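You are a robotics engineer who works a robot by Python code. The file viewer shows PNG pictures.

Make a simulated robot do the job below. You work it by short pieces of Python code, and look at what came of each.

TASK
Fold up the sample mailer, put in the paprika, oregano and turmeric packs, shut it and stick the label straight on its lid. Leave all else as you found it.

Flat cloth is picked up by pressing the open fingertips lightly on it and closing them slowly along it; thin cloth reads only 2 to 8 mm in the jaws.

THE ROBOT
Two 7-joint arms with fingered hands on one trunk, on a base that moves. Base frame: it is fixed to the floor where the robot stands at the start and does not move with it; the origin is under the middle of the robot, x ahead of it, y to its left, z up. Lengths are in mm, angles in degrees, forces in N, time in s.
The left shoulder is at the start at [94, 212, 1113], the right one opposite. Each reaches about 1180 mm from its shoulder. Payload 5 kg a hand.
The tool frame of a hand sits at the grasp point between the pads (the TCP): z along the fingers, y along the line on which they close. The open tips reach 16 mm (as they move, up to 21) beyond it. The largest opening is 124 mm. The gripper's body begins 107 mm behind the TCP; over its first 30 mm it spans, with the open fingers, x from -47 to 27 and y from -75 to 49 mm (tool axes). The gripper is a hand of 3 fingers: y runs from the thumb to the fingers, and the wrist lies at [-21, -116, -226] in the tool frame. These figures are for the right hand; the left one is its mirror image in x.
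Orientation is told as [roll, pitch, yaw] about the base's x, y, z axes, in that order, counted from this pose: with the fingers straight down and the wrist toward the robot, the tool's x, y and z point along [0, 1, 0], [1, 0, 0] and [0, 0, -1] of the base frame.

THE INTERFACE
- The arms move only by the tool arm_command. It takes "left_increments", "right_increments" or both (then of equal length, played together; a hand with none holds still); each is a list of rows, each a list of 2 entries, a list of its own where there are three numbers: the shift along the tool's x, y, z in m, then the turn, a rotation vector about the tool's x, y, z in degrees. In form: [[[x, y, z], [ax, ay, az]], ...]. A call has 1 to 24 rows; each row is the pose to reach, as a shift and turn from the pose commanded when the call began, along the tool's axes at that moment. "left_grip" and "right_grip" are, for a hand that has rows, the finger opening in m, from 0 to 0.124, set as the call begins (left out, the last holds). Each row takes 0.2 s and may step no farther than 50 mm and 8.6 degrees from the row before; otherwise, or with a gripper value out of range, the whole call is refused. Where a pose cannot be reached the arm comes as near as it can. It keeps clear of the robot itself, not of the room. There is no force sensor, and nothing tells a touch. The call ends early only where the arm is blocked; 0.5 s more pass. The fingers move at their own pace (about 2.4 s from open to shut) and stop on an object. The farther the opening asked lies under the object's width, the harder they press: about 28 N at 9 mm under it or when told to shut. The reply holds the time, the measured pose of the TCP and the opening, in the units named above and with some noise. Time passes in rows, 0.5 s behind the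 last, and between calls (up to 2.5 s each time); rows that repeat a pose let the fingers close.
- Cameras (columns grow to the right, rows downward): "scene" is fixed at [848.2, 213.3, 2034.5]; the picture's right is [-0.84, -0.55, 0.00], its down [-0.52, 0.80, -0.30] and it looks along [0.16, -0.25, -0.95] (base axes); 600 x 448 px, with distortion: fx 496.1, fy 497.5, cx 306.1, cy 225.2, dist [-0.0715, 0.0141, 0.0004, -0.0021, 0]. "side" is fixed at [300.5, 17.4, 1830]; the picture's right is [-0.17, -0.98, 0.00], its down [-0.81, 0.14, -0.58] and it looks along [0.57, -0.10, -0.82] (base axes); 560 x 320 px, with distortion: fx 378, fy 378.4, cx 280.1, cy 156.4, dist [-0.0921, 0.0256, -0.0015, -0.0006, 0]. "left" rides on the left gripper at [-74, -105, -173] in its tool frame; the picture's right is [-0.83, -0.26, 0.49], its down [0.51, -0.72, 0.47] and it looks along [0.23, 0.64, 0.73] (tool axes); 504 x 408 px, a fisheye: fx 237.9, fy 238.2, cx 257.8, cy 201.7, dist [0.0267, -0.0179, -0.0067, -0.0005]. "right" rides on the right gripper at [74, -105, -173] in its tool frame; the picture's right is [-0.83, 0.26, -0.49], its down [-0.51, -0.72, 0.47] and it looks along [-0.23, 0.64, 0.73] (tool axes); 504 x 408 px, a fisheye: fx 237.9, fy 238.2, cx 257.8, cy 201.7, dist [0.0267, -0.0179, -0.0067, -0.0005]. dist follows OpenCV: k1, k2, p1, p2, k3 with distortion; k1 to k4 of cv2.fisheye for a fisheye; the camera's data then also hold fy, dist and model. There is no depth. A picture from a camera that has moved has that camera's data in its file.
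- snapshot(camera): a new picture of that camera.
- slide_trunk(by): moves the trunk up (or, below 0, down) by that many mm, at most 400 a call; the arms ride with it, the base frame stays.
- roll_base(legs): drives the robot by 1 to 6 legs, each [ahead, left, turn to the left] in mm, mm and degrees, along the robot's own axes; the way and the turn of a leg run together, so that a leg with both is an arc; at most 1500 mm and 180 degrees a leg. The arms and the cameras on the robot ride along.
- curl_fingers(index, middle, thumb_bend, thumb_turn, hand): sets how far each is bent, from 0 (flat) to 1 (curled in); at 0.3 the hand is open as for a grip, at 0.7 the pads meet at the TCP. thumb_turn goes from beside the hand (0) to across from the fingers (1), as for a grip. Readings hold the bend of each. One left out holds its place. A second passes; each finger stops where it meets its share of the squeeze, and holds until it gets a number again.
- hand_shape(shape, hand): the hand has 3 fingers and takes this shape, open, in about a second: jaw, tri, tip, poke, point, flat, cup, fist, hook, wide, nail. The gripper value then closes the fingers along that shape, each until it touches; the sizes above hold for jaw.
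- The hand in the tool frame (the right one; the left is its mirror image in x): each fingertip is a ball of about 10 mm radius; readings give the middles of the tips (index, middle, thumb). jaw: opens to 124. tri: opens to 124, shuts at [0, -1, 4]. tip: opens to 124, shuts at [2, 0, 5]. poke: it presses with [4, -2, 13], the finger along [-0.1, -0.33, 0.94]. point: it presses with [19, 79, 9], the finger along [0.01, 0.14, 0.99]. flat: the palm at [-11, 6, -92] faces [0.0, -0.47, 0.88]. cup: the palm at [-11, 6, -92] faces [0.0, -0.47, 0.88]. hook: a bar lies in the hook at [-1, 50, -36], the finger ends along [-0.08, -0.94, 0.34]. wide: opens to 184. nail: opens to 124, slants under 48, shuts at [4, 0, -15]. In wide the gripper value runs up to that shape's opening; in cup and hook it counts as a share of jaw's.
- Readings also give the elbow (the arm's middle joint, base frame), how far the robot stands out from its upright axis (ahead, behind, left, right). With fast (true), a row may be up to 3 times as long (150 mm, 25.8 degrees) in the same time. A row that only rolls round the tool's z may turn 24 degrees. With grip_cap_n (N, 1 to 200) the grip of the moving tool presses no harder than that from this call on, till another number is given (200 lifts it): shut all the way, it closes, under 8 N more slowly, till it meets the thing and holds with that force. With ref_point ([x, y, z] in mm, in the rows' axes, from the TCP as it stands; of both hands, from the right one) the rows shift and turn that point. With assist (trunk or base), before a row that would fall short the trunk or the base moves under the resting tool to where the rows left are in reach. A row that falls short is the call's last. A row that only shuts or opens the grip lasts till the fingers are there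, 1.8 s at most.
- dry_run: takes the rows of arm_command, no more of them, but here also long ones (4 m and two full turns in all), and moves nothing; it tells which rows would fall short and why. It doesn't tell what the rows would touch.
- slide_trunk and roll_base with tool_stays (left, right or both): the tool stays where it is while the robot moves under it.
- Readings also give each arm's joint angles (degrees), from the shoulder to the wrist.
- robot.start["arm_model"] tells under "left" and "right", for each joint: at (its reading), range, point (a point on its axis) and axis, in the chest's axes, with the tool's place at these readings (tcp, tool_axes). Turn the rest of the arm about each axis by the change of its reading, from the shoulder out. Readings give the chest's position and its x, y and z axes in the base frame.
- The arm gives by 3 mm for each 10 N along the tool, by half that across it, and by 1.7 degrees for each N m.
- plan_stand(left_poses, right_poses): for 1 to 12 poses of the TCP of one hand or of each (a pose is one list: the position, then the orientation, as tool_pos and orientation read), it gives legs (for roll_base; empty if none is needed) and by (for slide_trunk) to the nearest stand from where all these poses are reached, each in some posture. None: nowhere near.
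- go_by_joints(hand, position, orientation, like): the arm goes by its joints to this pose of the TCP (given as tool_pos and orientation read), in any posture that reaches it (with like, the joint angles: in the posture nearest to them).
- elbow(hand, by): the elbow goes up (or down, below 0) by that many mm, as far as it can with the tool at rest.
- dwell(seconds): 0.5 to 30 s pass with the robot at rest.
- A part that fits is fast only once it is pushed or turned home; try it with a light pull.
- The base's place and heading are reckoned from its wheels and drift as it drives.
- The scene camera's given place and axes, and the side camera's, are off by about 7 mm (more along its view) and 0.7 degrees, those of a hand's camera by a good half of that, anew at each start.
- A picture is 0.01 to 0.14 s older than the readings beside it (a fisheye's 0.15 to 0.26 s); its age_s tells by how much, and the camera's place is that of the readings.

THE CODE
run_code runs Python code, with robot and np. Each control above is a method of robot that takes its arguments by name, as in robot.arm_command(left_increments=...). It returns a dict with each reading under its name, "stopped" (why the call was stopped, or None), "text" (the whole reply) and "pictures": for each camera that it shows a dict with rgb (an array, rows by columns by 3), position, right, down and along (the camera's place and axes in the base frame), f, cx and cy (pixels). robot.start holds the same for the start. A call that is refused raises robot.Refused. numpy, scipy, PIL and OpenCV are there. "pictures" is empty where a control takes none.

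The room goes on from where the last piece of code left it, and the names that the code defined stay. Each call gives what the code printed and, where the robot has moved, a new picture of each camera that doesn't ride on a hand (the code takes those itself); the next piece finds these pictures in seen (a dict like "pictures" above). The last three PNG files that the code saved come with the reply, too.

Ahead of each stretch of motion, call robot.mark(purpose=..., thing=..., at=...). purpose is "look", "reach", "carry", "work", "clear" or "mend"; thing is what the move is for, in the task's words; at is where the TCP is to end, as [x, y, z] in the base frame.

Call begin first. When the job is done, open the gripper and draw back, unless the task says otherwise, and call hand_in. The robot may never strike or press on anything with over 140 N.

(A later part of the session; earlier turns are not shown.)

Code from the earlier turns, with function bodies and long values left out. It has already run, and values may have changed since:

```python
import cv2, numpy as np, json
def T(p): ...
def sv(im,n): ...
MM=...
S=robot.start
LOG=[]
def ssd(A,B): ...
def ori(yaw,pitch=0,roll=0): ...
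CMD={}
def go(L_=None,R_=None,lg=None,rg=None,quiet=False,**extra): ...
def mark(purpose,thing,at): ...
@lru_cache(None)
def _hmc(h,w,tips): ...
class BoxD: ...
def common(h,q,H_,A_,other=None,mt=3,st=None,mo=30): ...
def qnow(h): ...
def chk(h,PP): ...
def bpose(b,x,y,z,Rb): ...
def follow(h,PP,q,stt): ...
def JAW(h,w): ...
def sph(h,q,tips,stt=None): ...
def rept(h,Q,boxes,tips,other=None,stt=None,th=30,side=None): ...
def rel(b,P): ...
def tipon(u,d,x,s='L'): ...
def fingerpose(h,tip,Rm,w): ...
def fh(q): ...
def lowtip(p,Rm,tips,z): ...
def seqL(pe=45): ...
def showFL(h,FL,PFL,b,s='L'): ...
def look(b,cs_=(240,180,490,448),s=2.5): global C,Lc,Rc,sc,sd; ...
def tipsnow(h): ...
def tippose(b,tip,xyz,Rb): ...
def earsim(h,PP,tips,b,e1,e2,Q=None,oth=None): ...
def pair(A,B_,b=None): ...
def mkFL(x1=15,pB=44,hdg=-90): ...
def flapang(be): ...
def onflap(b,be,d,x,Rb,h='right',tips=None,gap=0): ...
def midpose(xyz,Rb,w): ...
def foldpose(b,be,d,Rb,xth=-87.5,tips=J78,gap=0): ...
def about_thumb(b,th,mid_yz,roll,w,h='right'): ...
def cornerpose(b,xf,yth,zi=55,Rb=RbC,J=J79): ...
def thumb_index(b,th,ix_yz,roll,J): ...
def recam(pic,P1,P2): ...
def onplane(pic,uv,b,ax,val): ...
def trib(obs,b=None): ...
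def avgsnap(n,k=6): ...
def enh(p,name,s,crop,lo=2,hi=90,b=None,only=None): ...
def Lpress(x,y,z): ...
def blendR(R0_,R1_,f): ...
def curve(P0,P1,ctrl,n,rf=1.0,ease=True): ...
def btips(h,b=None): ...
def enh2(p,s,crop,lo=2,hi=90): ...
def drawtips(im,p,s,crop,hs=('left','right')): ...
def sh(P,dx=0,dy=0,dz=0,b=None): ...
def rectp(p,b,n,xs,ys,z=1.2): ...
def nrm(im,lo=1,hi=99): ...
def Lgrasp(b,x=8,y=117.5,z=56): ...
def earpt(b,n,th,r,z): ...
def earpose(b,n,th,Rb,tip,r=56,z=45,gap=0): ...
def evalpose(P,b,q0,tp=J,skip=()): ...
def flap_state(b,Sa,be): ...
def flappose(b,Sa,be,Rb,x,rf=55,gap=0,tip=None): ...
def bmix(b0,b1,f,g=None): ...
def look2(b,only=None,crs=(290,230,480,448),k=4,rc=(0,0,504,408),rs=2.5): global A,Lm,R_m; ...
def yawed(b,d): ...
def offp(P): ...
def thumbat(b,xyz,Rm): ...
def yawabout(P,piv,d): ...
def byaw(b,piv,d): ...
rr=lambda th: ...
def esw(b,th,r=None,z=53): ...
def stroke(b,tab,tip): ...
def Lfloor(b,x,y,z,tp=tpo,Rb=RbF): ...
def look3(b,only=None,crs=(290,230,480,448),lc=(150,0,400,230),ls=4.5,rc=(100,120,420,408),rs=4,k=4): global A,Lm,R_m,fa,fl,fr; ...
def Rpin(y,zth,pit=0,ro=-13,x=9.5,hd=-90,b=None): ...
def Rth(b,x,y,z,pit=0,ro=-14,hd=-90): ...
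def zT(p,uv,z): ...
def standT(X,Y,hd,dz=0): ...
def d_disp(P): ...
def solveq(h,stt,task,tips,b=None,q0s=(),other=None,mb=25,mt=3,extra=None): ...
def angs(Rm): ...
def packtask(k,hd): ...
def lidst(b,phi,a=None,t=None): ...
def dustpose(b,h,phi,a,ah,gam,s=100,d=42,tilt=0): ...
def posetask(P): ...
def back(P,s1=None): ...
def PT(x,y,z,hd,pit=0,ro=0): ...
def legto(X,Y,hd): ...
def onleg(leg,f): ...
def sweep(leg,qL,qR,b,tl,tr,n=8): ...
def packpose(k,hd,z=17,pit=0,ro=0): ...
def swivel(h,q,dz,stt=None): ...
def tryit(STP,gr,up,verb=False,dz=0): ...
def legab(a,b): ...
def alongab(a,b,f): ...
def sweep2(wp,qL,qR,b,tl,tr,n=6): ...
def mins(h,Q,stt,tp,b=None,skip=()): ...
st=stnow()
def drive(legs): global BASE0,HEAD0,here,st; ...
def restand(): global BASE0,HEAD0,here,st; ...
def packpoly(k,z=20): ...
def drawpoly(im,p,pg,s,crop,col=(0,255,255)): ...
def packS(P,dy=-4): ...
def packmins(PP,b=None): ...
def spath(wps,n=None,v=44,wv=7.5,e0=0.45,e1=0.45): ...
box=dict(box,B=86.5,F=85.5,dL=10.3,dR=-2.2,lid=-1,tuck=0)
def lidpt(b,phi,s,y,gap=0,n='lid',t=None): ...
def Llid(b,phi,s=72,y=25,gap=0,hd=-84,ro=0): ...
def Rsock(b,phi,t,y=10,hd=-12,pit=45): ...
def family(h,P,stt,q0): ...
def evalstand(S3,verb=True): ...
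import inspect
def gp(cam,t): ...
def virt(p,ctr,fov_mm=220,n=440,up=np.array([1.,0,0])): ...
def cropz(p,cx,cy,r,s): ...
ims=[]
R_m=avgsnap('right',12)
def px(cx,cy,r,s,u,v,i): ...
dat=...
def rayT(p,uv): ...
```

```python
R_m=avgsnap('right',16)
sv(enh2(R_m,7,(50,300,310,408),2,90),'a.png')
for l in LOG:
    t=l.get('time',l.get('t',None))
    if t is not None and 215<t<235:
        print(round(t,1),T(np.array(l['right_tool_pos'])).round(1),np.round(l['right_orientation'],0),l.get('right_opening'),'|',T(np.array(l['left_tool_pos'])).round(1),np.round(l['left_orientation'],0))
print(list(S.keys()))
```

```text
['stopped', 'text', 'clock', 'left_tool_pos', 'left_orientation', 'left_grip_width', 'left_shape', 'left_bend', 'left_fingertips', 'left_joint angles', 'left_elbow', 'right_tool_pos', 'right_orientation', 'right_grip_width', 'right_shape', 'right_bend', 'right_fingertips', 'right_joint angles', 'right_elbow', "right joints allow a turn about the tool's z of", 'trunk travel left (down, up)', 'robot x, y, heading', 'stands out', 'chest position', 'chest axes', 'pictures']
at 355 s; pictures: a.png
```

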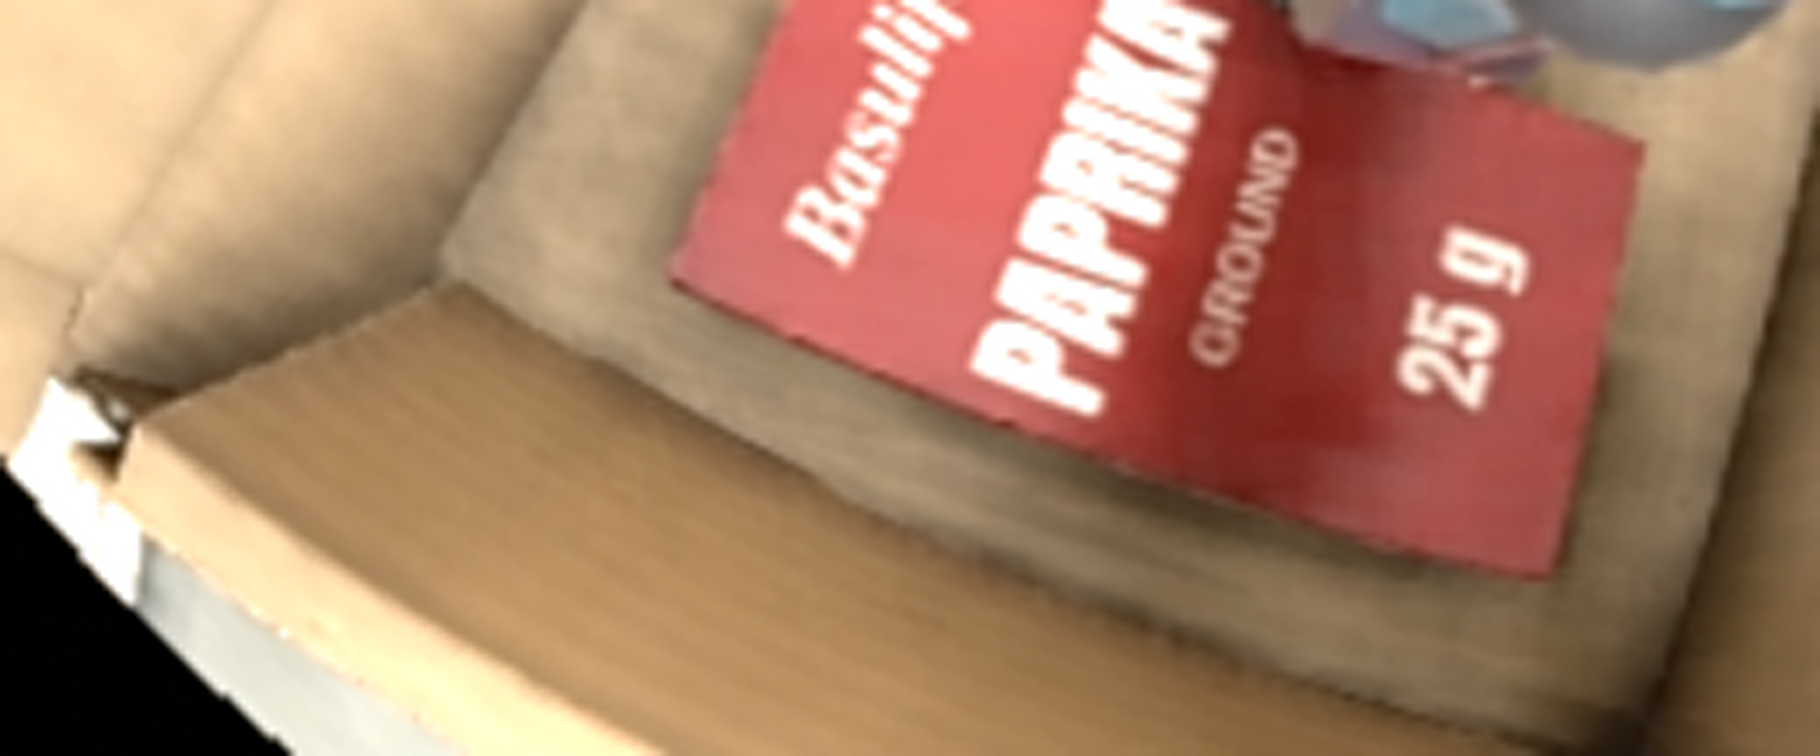

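```python
for l in LOG:
    t=l['clock']
    if 205<t<235 or 283<t<309 or t>345:
        print(round(t,1),'R',T(np.array(l['right_tool_pos'])).round(1),np.round(l['right_orientation'],0),l['right_grip_width'],'| L',T(np.array(l['left_tool_pos'])).round(1),np.round(l['left_orientation'],0),l['left_grip_width'])
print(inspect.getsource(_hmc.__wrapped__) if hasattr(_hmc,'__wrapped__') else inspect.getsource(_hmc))
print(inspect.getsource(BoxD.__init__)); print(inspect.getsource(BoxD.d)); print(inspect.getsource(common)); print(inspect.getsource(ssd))
```

```text
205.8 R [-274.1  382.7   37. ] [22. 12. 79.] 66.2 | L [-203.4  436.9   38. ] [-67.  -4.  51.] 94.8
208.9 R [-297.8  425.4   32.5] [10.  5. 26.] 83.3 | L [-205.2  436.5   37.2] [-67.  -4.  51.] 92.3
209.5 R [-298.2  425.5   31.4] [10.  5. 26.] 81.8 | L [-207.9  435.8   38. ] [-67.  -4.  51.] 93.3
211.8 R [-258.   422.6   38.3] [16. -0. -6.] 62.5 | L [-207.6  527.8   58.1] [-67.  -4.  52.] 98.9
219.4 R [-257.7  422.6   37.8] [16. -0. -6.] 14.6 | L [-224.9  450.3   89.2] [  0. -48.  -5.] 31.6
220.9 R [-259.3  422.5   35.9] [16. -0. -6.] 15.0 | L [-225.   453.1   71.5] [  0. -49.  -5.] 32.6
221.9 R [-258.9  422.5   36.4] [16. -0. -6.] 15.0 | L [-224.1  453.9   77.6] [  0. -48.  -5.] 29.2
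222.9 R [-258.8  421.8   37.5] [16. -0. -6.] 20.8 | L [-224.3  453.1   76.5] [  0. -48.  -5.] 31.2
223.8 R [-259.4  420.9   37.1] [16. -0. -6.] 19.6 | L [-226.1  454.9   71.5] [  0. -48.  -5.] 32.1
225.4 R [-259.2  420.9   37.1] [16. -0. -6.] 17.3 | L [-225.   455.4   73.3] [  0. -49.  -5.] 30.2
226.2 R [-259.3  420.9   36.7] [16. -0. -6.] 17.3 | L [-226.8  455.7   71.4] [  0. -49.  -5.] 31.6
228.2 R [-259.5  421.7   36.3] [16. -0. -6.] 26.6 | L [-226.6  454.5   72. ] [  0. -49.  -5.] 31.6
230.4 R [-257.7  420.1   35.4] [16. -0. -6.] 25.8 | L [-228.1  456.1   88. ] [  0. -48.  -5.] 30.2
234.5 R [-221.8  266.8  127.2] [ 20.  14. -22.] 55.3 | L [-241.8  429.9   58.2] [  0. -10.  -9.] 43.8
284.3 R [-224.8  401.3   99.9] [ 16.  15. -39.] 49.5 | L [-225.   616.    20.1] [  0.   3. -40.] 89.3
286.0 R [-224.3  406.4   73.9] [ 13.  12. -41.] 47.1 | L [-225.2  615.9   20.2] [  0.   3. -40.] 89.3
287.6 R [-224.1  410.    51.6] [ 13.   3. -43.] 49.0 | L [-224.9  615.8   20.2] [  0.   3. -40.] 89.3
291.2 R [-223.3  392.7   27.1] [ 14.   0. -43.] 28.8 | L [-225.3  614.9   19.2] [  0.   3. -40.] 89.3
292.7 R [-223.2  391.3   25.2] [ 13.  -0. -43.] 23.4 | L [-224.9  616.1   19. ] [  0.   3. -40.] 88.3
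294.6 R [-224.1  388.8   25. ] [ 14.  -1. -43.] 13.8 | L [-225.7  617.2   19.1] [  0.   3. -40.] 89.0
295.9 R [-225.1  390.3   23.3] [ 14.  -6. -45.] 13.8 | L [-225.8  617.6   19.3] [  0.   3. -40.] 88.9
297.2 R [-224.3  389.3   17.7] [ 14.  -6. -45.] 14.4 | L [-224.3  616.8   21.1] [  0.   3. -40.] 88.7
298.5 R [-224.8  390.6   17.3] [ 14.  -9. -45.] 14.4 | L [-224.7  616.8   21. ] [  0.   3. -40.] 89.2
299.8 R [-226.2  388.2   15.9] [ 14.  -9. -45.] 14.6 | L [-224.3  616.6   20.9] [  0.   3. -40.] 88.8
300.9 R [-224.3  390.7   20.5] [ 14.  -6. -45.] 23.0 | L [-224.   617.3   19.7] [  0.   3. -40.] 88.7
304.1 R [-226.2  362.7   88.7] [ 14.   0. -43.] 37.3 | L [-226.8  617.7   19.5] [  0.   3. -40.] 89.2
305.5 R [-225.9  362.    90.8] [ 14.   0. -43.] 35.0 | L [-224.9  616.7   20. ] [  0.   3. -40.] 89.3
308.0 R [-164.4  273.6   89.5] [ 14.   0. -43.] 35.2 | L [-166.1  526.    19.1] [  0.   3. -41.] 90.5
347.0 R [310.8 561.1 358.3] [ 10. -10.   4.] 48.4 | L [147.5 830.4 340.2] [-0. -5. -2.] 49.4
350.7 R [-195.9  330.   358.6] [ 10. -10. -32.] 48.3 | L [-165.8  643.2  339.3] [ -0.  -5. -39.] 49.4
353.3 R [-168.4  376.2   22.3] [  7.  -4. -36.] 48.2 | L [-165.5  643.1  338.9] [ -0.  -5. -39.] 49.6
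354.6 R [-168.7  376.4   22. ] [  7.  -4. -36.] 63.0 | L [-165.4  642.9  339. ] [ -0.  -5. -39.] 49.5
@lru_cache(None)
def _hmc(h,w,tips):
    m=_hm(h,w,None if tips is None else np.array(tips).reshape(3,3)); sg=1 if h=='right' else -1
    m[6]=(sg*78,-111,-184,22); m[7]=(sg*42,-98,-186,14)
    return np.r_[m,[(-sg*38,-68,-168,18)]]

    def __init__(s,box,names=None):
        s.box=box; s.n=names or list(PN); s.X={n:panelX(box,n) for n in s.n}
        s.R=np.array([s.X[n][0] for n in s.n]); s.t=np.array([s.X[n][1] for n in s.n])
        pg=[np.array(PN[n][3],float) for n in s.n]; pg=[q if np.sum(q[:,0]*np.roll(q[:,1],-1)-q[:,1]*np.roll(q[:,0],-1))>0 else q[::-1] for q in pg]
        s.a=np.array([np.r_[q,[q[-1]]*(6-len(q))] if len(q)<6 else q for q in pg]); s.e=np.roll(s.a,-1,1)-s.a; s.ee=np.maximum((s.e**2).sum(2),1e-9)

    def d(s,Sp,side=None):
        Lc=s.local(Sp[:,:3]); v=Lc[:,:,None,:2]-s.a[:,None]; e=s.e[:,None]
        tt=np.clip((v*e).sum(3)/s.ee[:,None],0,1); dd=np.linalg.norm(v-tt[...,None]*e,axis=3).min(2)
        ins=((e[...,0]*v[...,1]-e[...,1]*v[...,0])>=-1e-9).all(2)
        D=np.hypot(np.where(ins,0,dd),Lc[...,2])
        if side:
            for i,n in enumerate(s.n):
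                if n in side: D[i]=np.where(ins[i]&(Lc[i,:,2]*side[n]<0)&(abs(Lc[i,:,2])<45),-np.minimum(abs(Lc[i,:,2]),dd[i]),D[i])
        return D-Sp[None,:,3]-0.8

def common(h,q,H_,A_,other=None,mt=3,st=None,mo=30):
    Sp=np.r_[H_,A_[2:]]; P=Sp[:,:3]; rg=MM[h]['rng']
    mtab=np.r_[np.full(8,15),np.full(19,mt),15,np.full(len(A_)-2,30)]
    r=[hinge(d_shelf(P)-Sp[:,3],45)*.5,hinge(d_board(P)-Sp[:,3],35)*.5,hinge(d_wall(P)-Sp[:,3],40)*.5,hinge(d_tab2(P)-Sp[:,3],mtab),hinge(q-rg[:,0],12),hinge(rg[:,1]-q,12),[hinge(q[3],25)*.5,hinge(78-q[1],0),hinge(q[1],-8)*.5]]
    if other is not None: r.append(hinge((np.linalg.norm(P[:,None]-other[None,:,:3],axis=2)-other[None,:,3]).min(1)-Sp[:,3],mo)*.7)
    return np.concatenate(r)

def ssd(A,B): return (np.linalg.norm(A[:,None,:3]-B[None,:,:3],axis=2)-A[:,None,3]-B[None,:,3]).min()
at 355 s; pictures: none, as the robot has not moved
```

```python
look3(dict(box,IL=80,TL=84),only=['base','F','B','SL','SR','TL','TR','IL','IR','lid','dL','dR'],crs=(260,210,450,428),lc=(200,120,400,320),ls=5,rc=(0,0,400,408),rs=3.2)
```

```text
at 355 s; pictures: a.png, b.png, c.png
```

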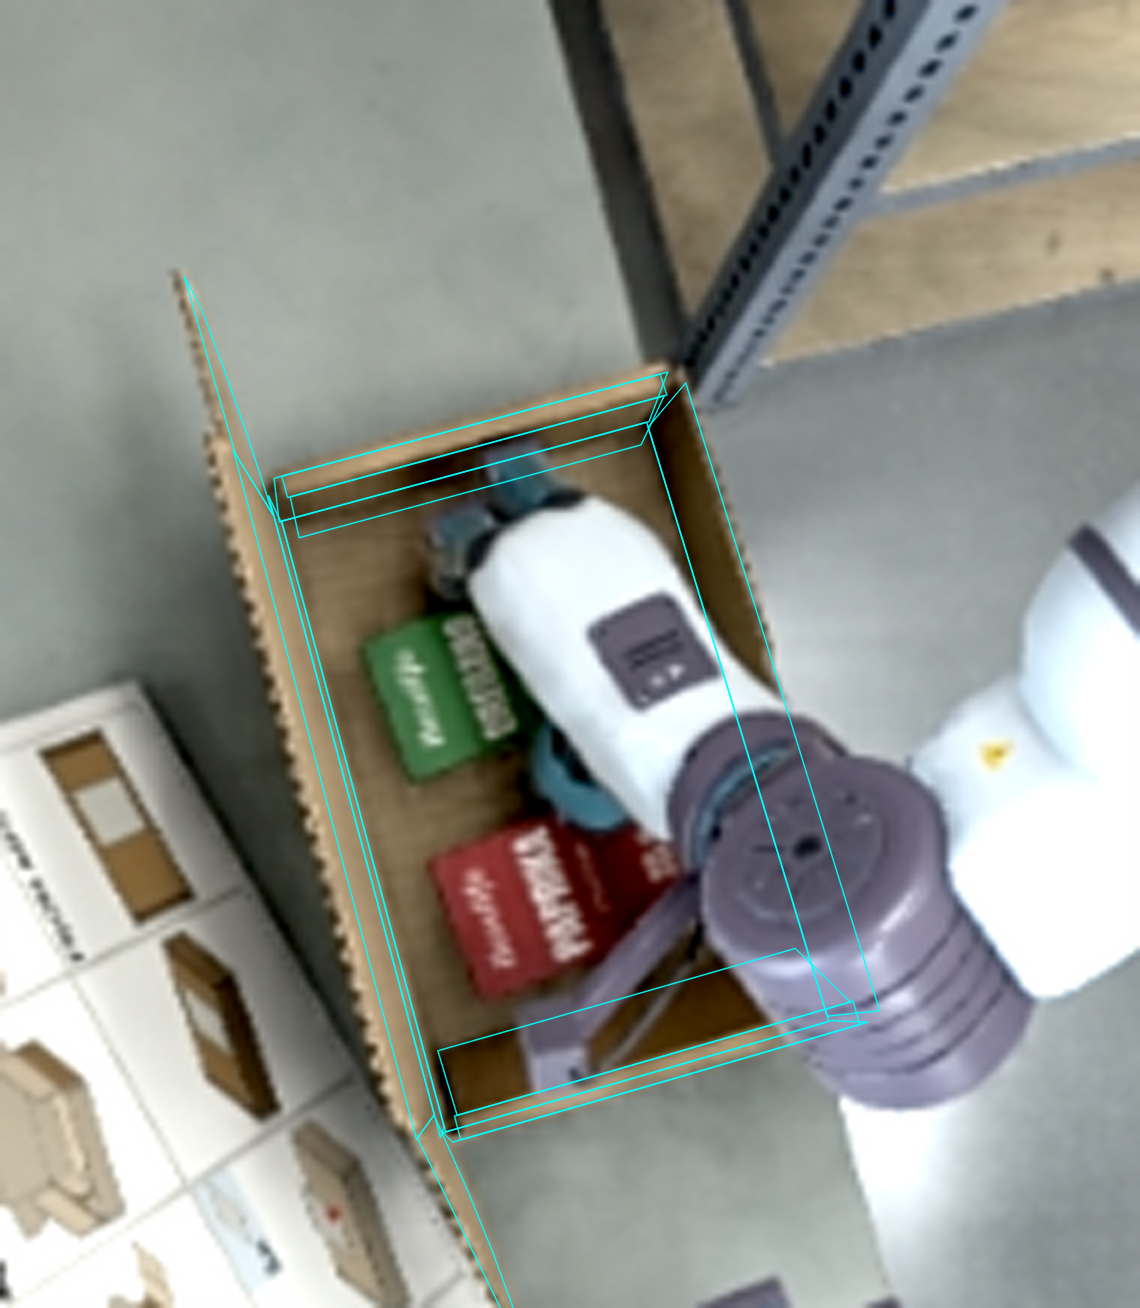

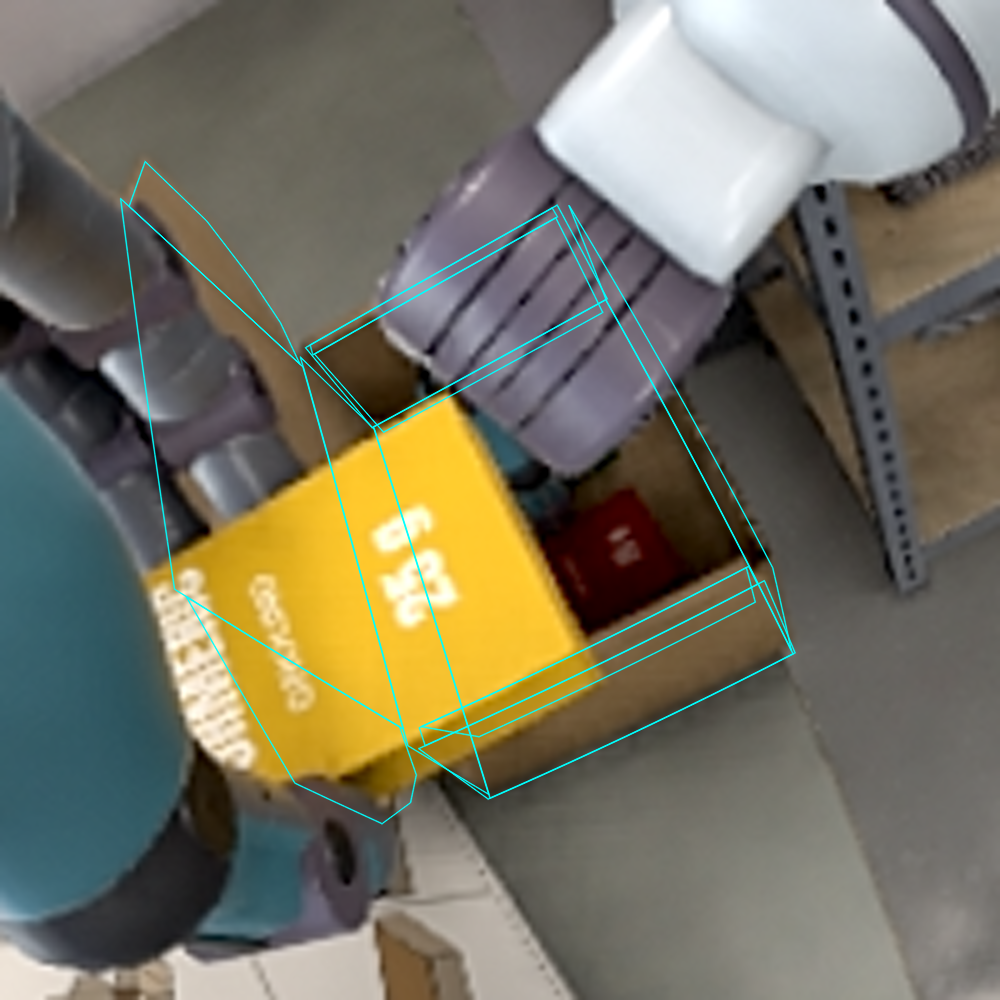

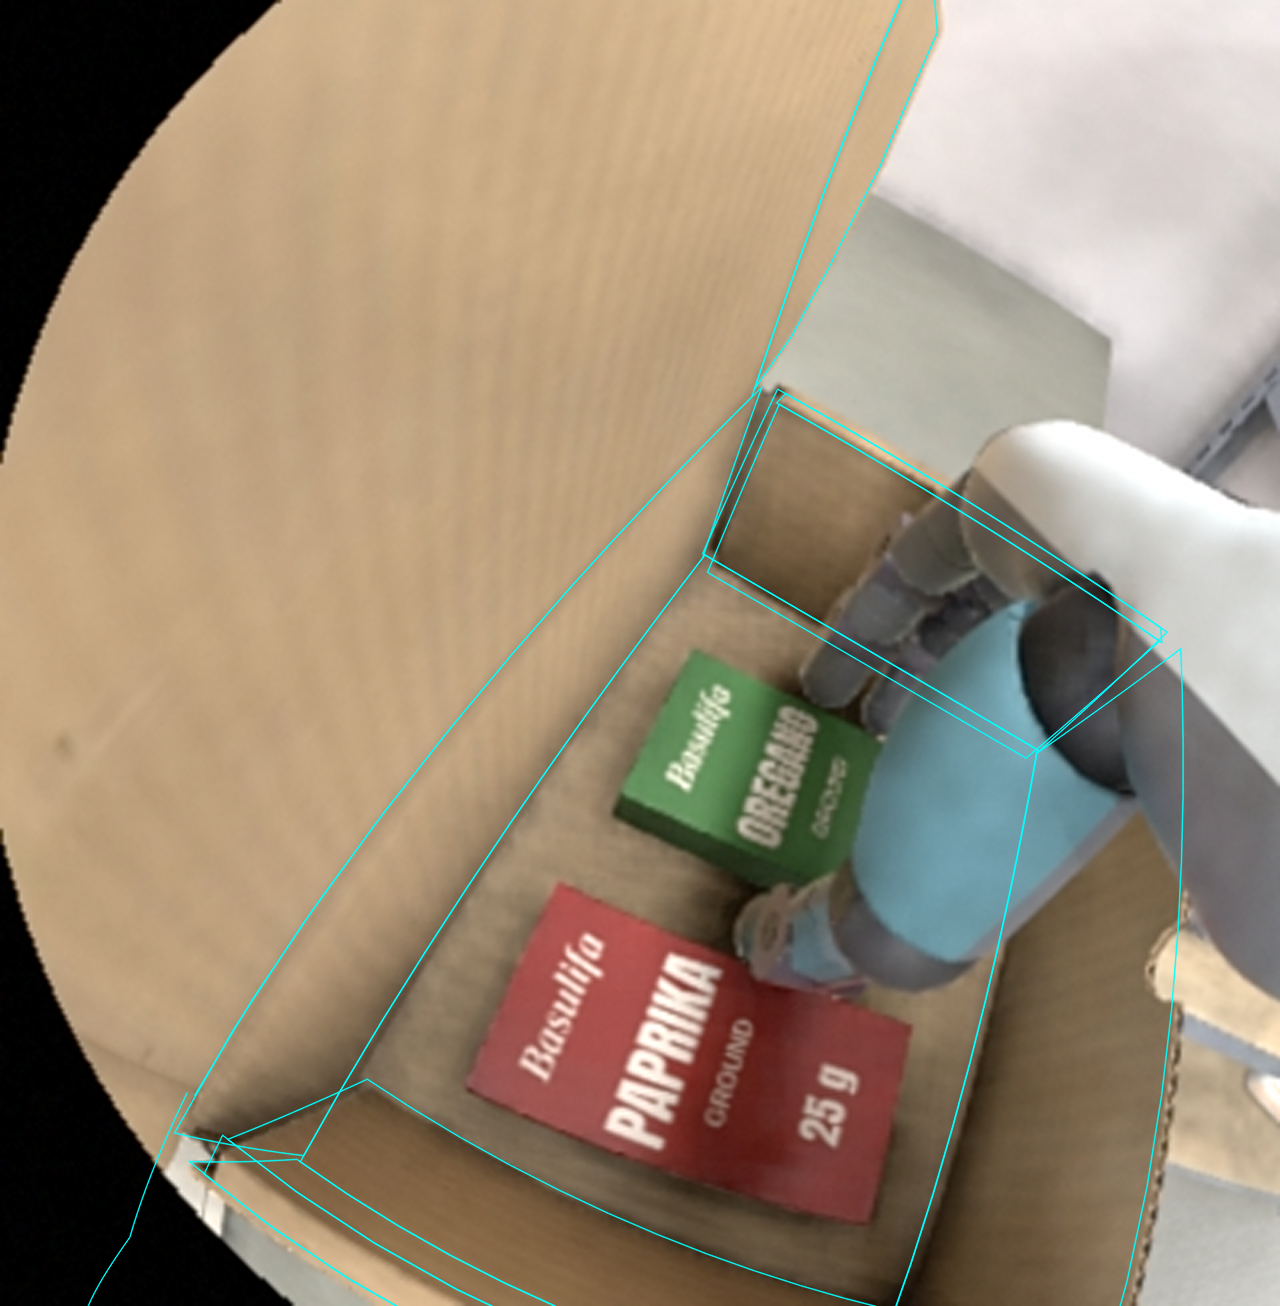

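```python
box.update(c=(-173.5,414.5),yaw=0.7)
bo=dict(box,IL=80,TL=84)
print(btips('right'), rel(box,CMD['right'])[0].round(1))
P0=CMD['right']
wR=[P0,bpose(box,3,-36,62,ori(-84,0,-11)),bpose(box,0,15,108,ori(-85,0,-16)),bpose(box,0,85,108,ori(-88,0,-16)),bpose(box,3,111,80,ori(-90,0,-14)),bpose(box,4,111,45,ori(-90,0,-13))]
PR=spath(wR,v=36); n=len(PR); print(n,chk('right',PR))
QR,e=follow('right',PR,qnow('right'),st); print(e)
tl=np.array(S['left_fingertips'])
for goal in [PT(-175,790,380,-80,5,0),PT(-170,820,360,-80,5,0)]:
    PL=spath([CMD['left'],goal],n=7); PL=PL+[PL[-1]]*(n-7)
    QL,e=follow('left',PL,qnow('left'),st); print(e,chk('left',PL),mins('left',QL,st,tl),packmins(PL[:7]))
    print([round(ssd(sph('right',a,JAW('right',56)),np.r_[sph('left',b,tl),packS(p)])) for a,b,p in zip(QR,QL,PL)])
rept('right',QR,bo,JAW('right',54))
```

```text
[[ 17.4 -78.9  20.1]
 [ -6.6 -81.8  17.6]
 [  1.3   4.5  15.5]] [  5.3 -34.   24. ]
9 (34, np.float64(4.0))
0.2022410872467072
0.19217464324267225 (28, np.float64(1.2)) ({'shelf': 490, 'board': 194, 'wall': 549, 'box': 126, 'disp': 510}, 'qmin', [123, 73, -92, 114, 94, -64, 5], 'qmax', [128, 90, -89, 124, 97, -56, 6]) [[163, 163, 163, 162, 165, 169, 170], [127, 149, 173, 195, 218, 238, 250], [493, 506, 522, 540, 559, 575, 584]]
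[86, 107, 108, 107, 98, 85, 75, 86, 95]
0.26697494918166087 (32, np.float64(1.2)) ({'shelf': 492, 'board': 176, 'wall': 549, 'box': 127, 'disp': 510}, 'qmin', [123, 74, -92, 114, 94, -62, 1], 'qmax', [127, 94, -90, 125, 98, -56, 5]) [[162, 158, 154, 151, 153, 152, 153], [128, 152, 173, 197, 224, 247, 260], [493, 505, 522, 541, 561, 578, 588]]
[87, 111, 114, 117, 114, 107, 96, 101, 108]
0 [4, -36, 39] [98, 7, -98, 70, 41, -80, 111] table:24 | base:22#19 lid:27#6 tuck:27#6 eFR:10#16 eBR:14#10 SR:14#16 TR:5#16 IR:5#16
1 [3, -35, 67] [99, 9, -96, 73, 43, -79, 111]  | eFR:21#17 eBR:26#11 SR:21#16 TR:15#16 IR:15#16
2 [1, -15, 94] [100, 10, -95, 78, 42, -81, 114]  | 
3 [0, 15, 108] [101, 11, -94, 83, 41, -84, 119]  | 
4 [0, 49, 108] [100, 9, -94, 84, 41, -87, 122]  | TL:26#26 IL:26#26
5 [0, 83, 108] [100, 7, -94, 86, 41, -91, 126]  | eFL:29#26 eBL:30#26 SL:17#26 TL:17#26 IL:17#26
6 [2, 109, 88] [99, 4, -95, 84, 41, -93, 128]  | eFL:26#26 eBL:25#26 SL:16#26 TL:16#26 IL:24#26
7 [4, 111, 60] [97, 2, -96, 82, 40, -92, 128] table:42 | eFL:23#26 eBL:20#26 SL:17#26 TL:19#25 IL:18#19
8 [4, 111, 45] [96, 2, -97, 81, 40, -92, 128] table:27 | base:25#19 eFL:23#26 eBL:20#26 SL:18#26 TL:24#25 IL:14#19
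at 355 s; pictures: none, as the robot has not moved
```

```python
wR=[P0,bpose(box,3,-34,62,ori(-84,0,-11)),bpose(box,0,15,108,ori(-85,0,-16)),bpose(box,0,87,110,ori(-88,0,-16)),bpose(box,3,115,82,ori(-90,0,-14)),bpose(box,4,116,47,ori(-90,0,-13))]
PR=spath(wR,n=11); PL=spath([CMD['left'],PT(-175,785,375,-82,5,0)],n=7)
print(chk('right',PR),MM['right']['rng'].tolist())
mark('mend','near inner flap of the mailer',PR[-1][0])
r=go(PL,PR)
print(btips('right'))
look3(bo,only=['base','F','B','SL','SR','TL','TR','IL','IR','lid','dL','dR'],crs=(260,210,450,428),lc=(200,120,400,320),ls=5,rc=(100,60,420,408),rs=3.6)
```

```text
(27, np.float64(3.4)) [[-66.0, 170.0], [-23.0, 147.0], [-147.0, 147.0], [2.0, 144.0], [-164.0, 164.0], [-115.0, 115.0], [-172.0, 172.0]]
t 357.3 stopped: None base [-14.4, -46.7, -0.6]
left T [-173.3  785.7  374.2] [ -0.5  -4.8 -82.6] w 49.5 wide q [125  89 -87 123 100 -63   2] elb [-251. 1344.  472.]
right T [-173.1  528.3   45.1] [ 13.   -0.2 -89.3] w 63.0 jaw q [ 96   2 -97  81  40 -92 128] elb [-634.  443.  336.]
  left meas-cmd [ 1.7  0.7 -0.8] [ 0.1  0.5 -0.6] tips [[-8, 32, 4], [15, 32, 4], [0, -38, 3]]
  right meas-cmd [-2.2 -2.3 -1.9] [-0.2 -0.   0. ] tips [[9, 42, 6], [-16, 41, 5], [0, -43, 4]]
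[[ 11.6  72.3  41.5]
 [-12.5  72.5  36.9]
 [  2.8 156.9  41.5]]
at 357 s; pictures: scene, side, a.png, b.png, c.png
```

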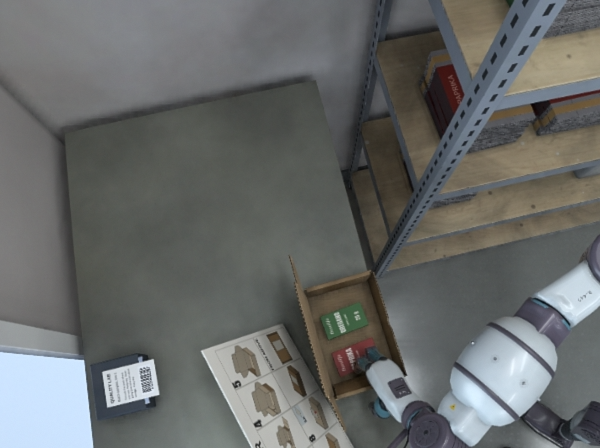

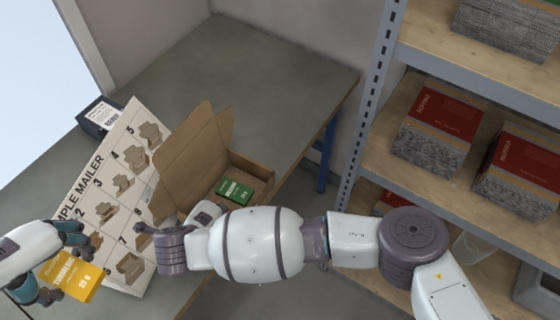

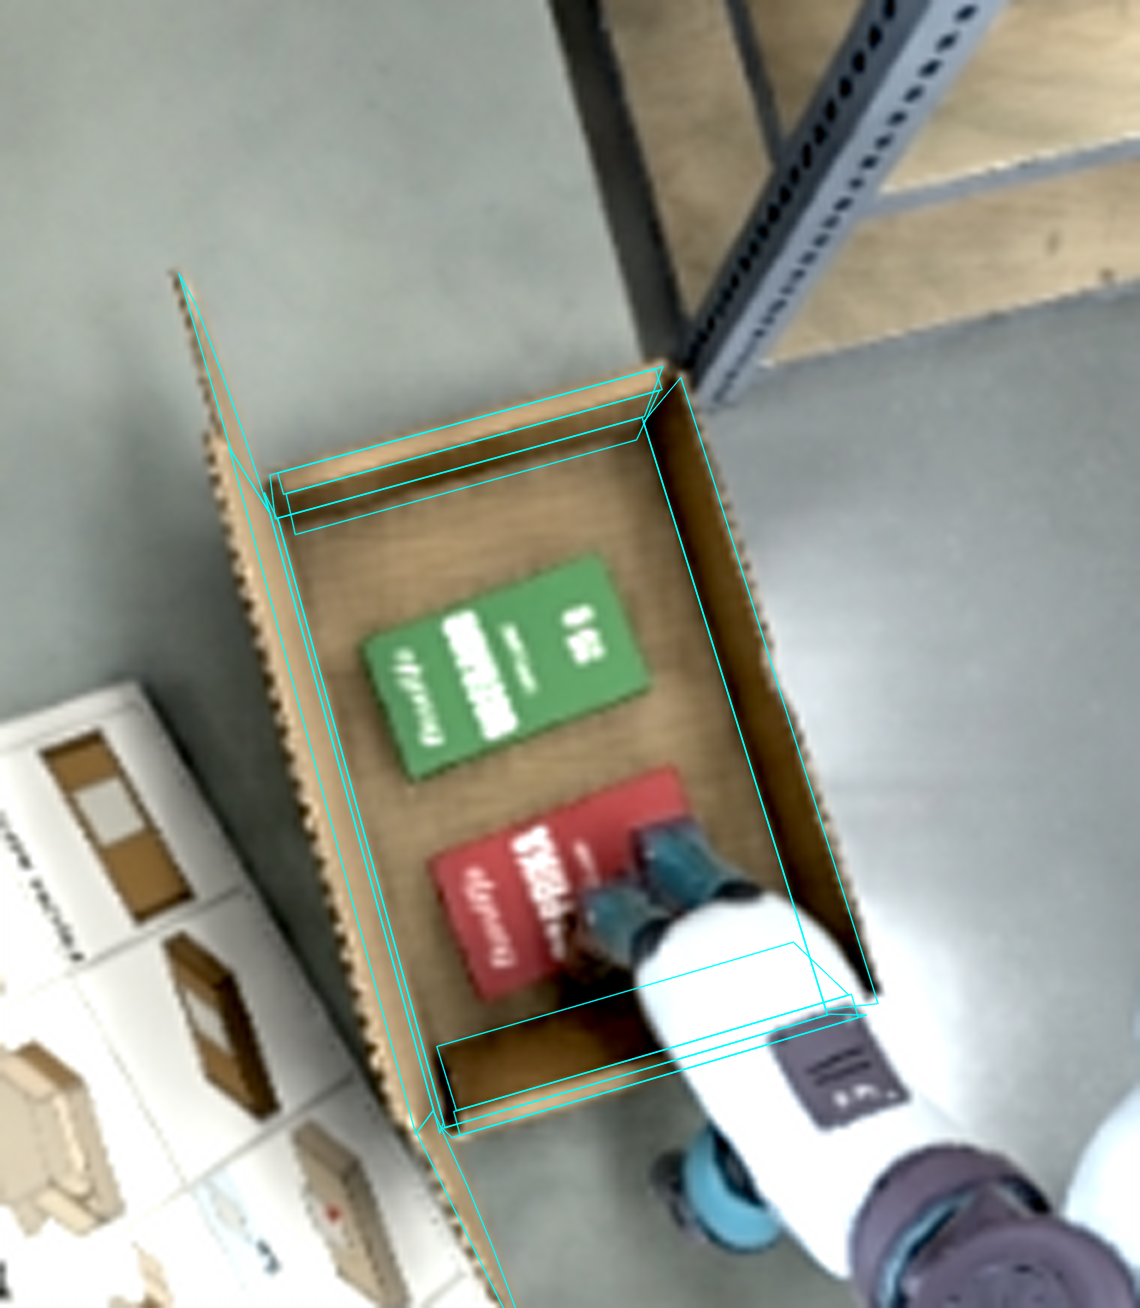

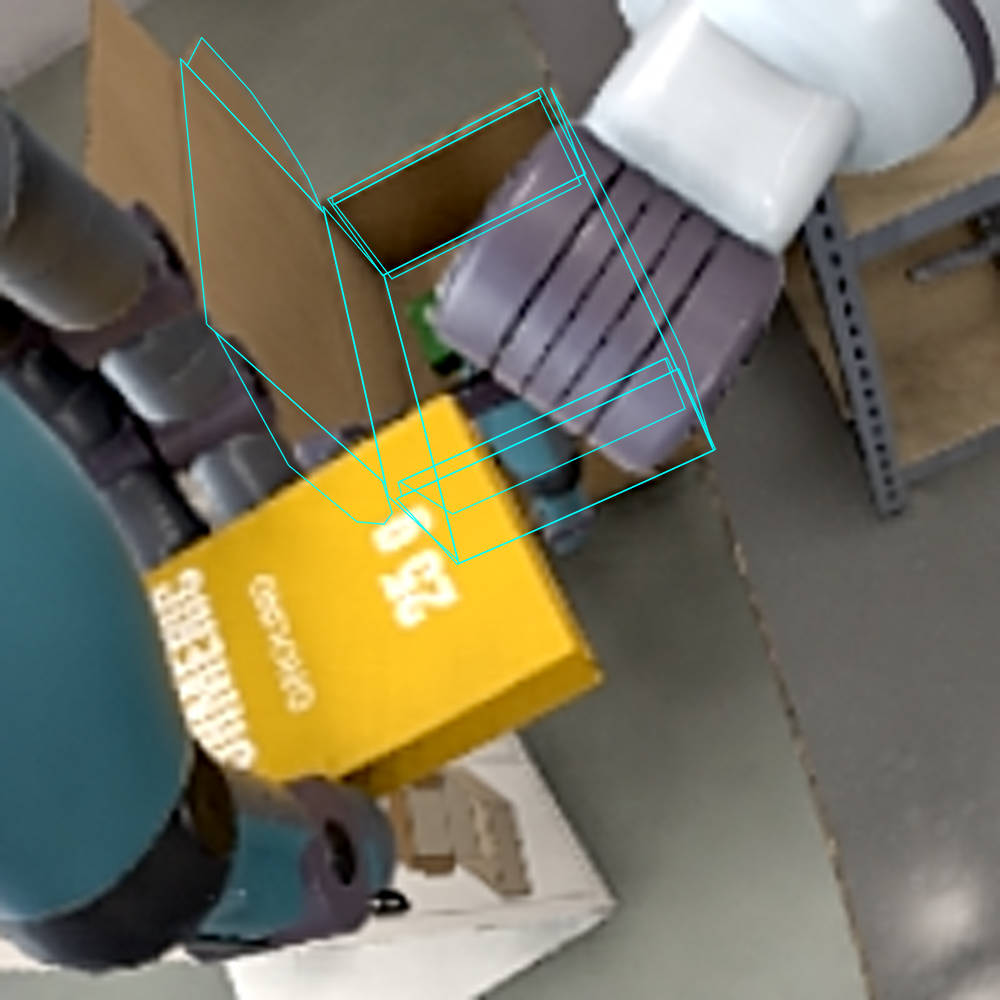

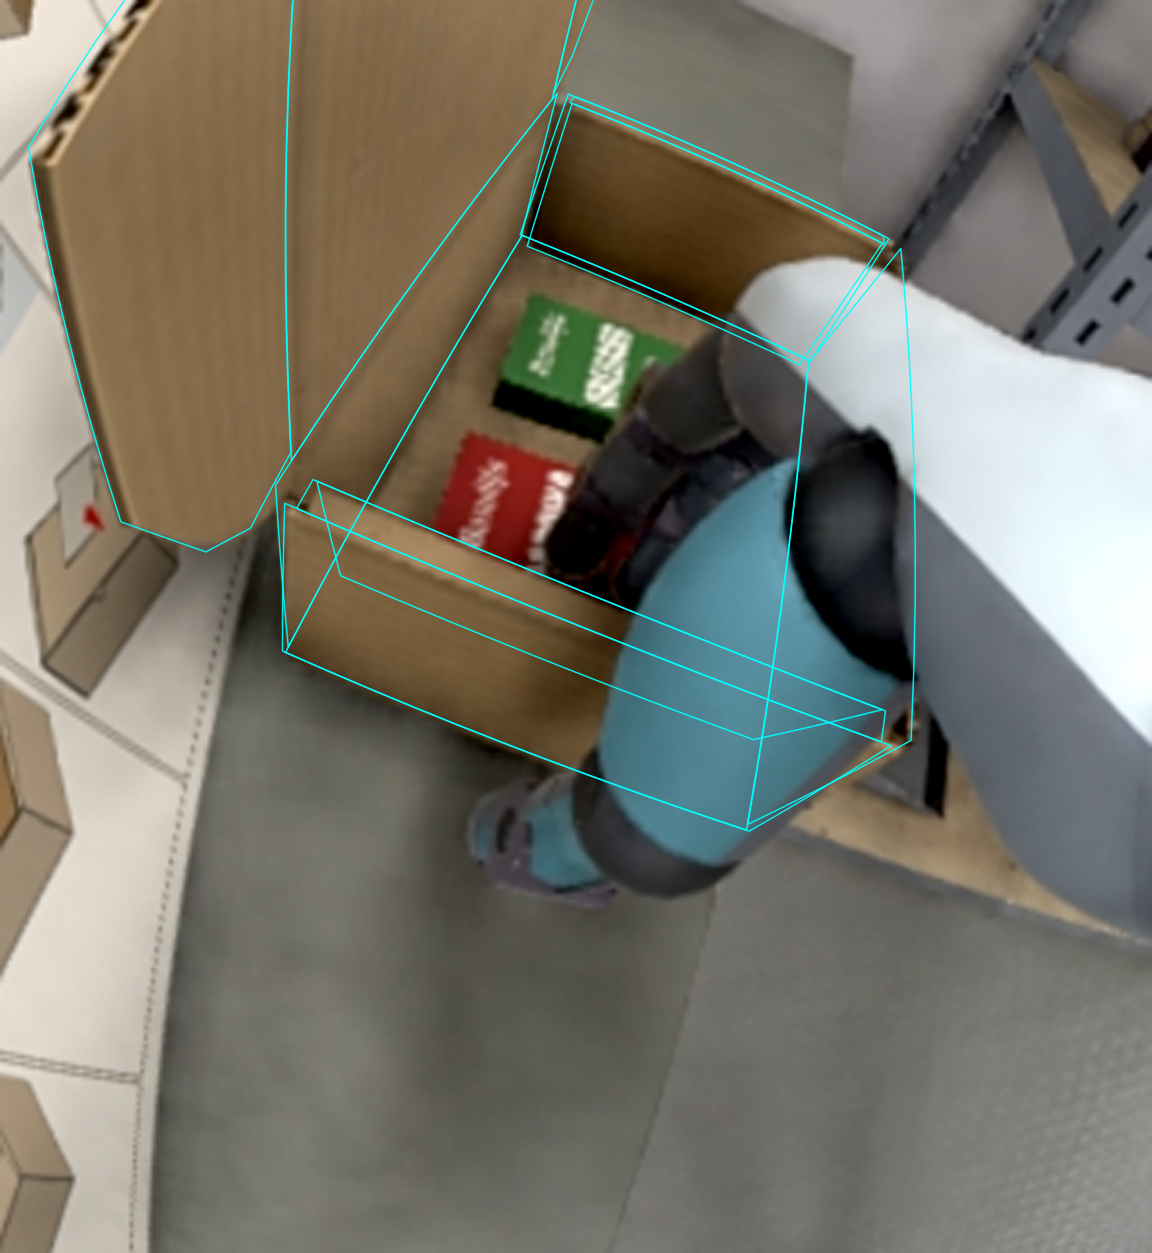

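```python
R13=ori(-90,0,-13)
A0=avgsnap('right',8)
PR=[bpose(box,4,y,z,R13) for y,z in [(116.5,46),(117,44),(118,42),(119,40),(119,39),(119,39),(119,39)]]
mark('mend','near inner flap of the mailer',PR[-1][0])
r=go(None,PR,rg=0,grip_cap_n=200)
print(btips('right'))
look3(None,crs=(300,310,430,428),lc=(200,120,400,320),ls=5,rc=(140,150,400,330),rs=6,k=8)
```

```text
t 359.2 stopped: None base [-14.4, -46.7, -0.6]
left T [-173.5  785.8  374.3] [ -0.6  -4.9 -82.5] w 49.5 wide q [125  89 -87 123 100 -63   2] elb [-251. 1344.  472.]
right T [-171.9  532.    36.3] [ 13.1  -0.2 -89.3] w 27.0 jaw q [ 96   2 -97  81  39 -92 129] elb [-629.  448.  336.]
  left meas-cmd [ 1.5  0.8 -0.7] [ 0.   0.6 -0.5] tips [[-8, 32, 4], [15, 32, 4], [0, -38, 3]]
  right meas-cmd [-1.  -1.5 -2.7] [-0.2 -0.1  0. ] tips [[8, 26, 5], [-15, 26, 5], [-1, -21, 3]]
[[ 11.8  91.6  33.2]
 [-10.9  91.8  28.3]
 [  3.  138.1  33.1]]
at 360 s; pictures: scene, side, a.png, b.png, c.png
```

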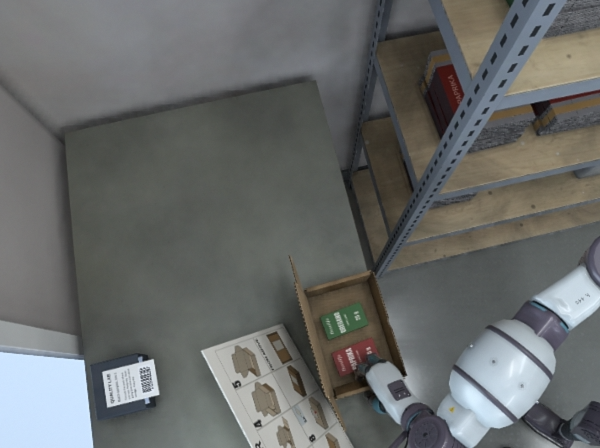

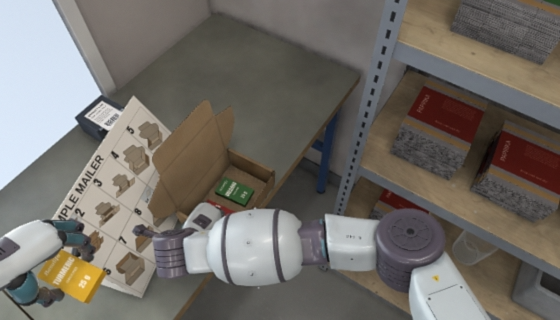

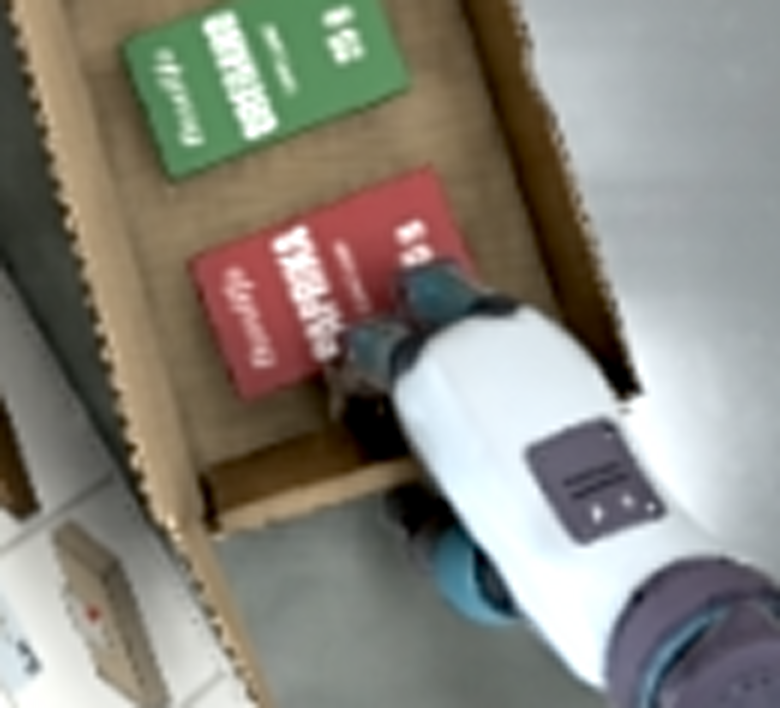

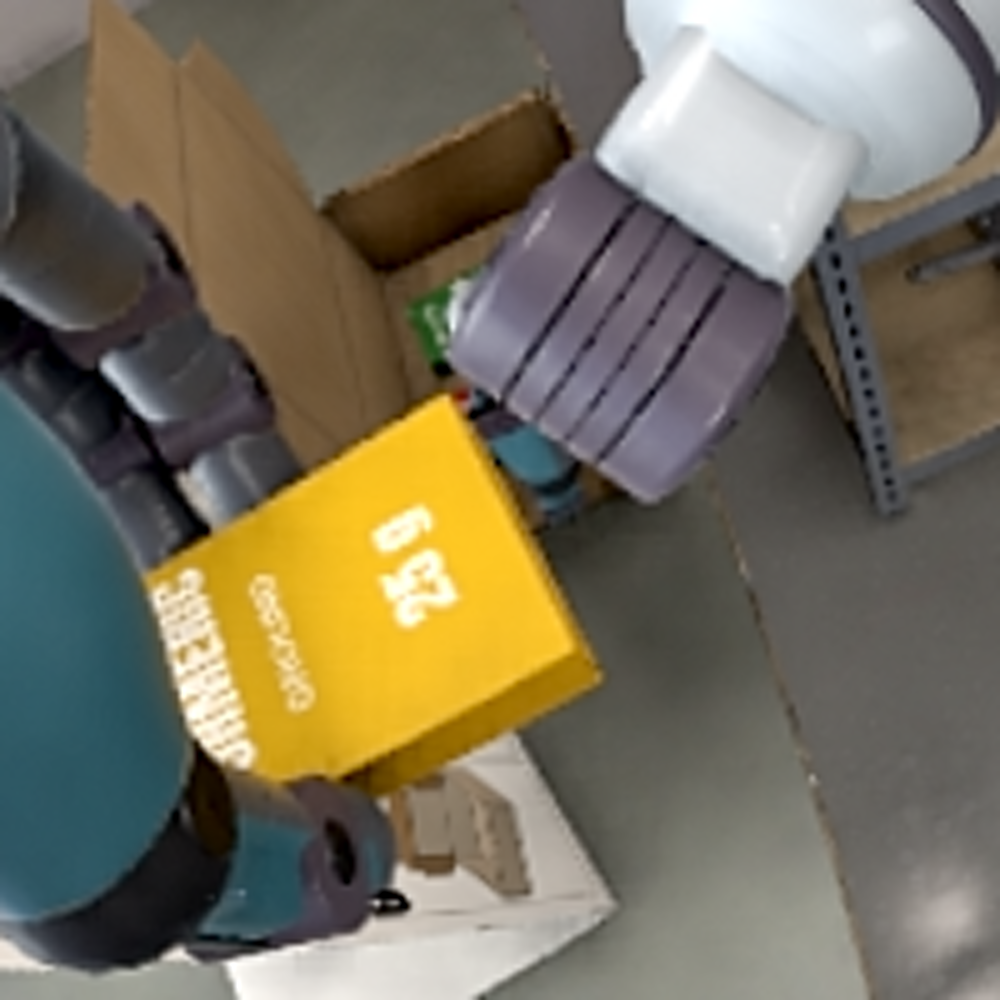

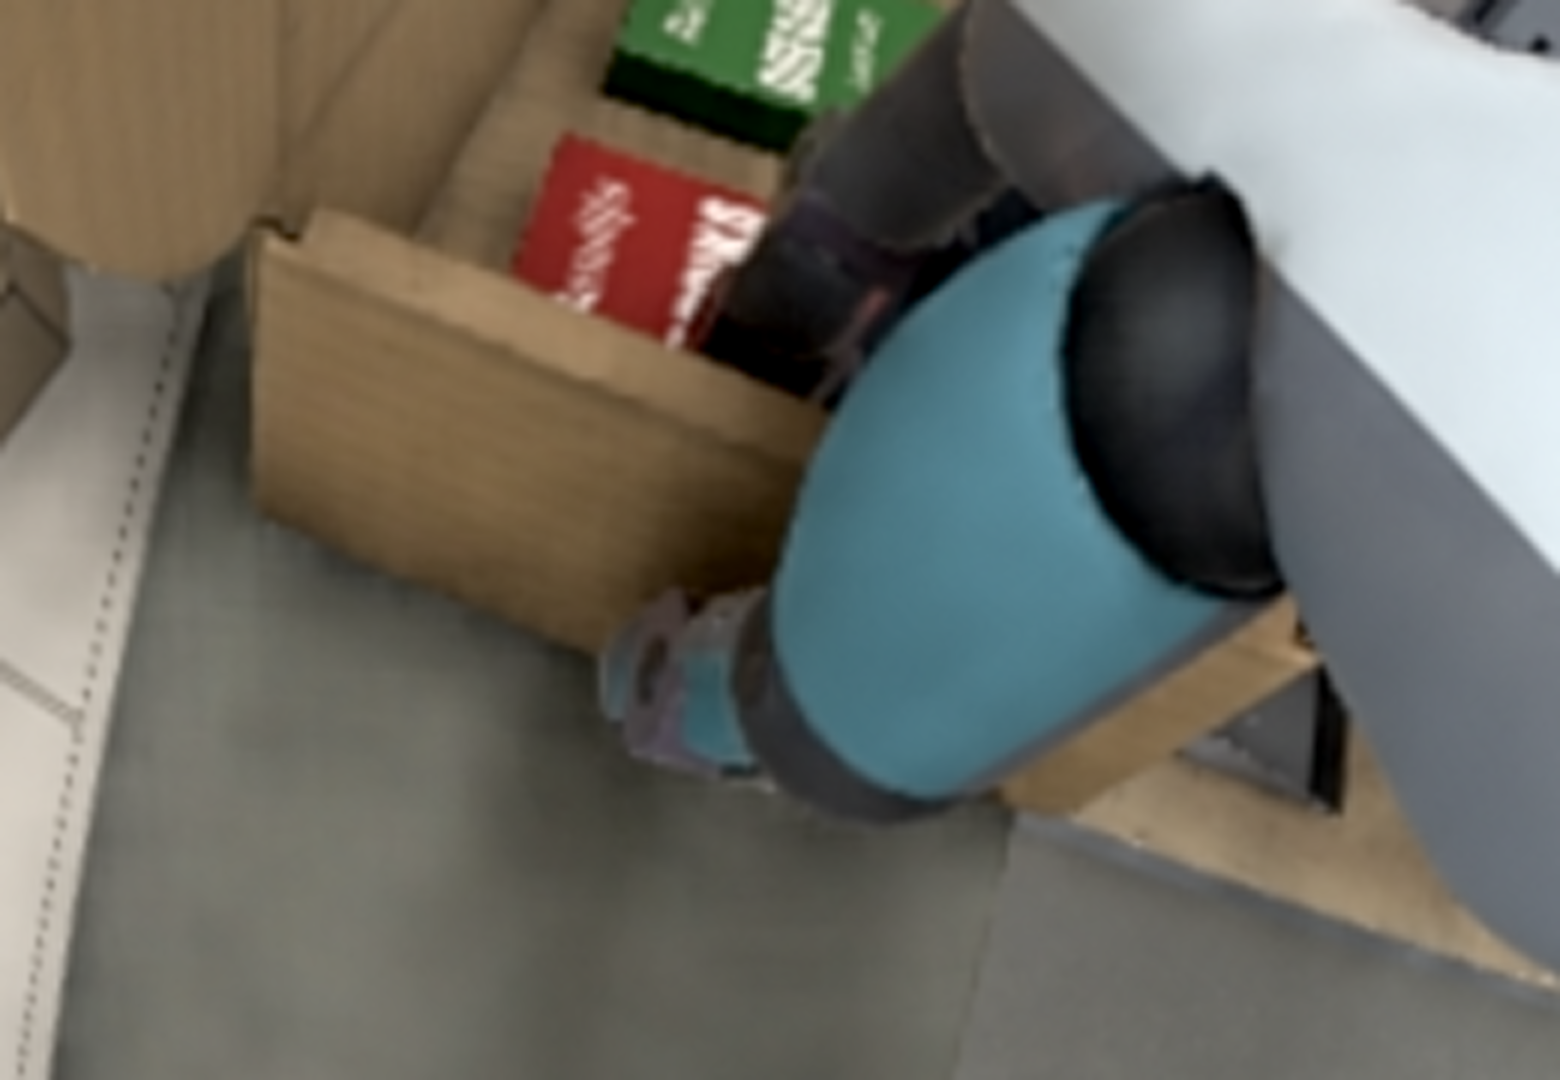

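```python
r=robot.snapshot(camera='right'); print(r.keys()); print(r['text'][:1500])
```

```text
dict_keys(['stopped', 'text', 'taken', 'pictures'])
taken
at 360 s; pictures: none, as the robot has not moved
```

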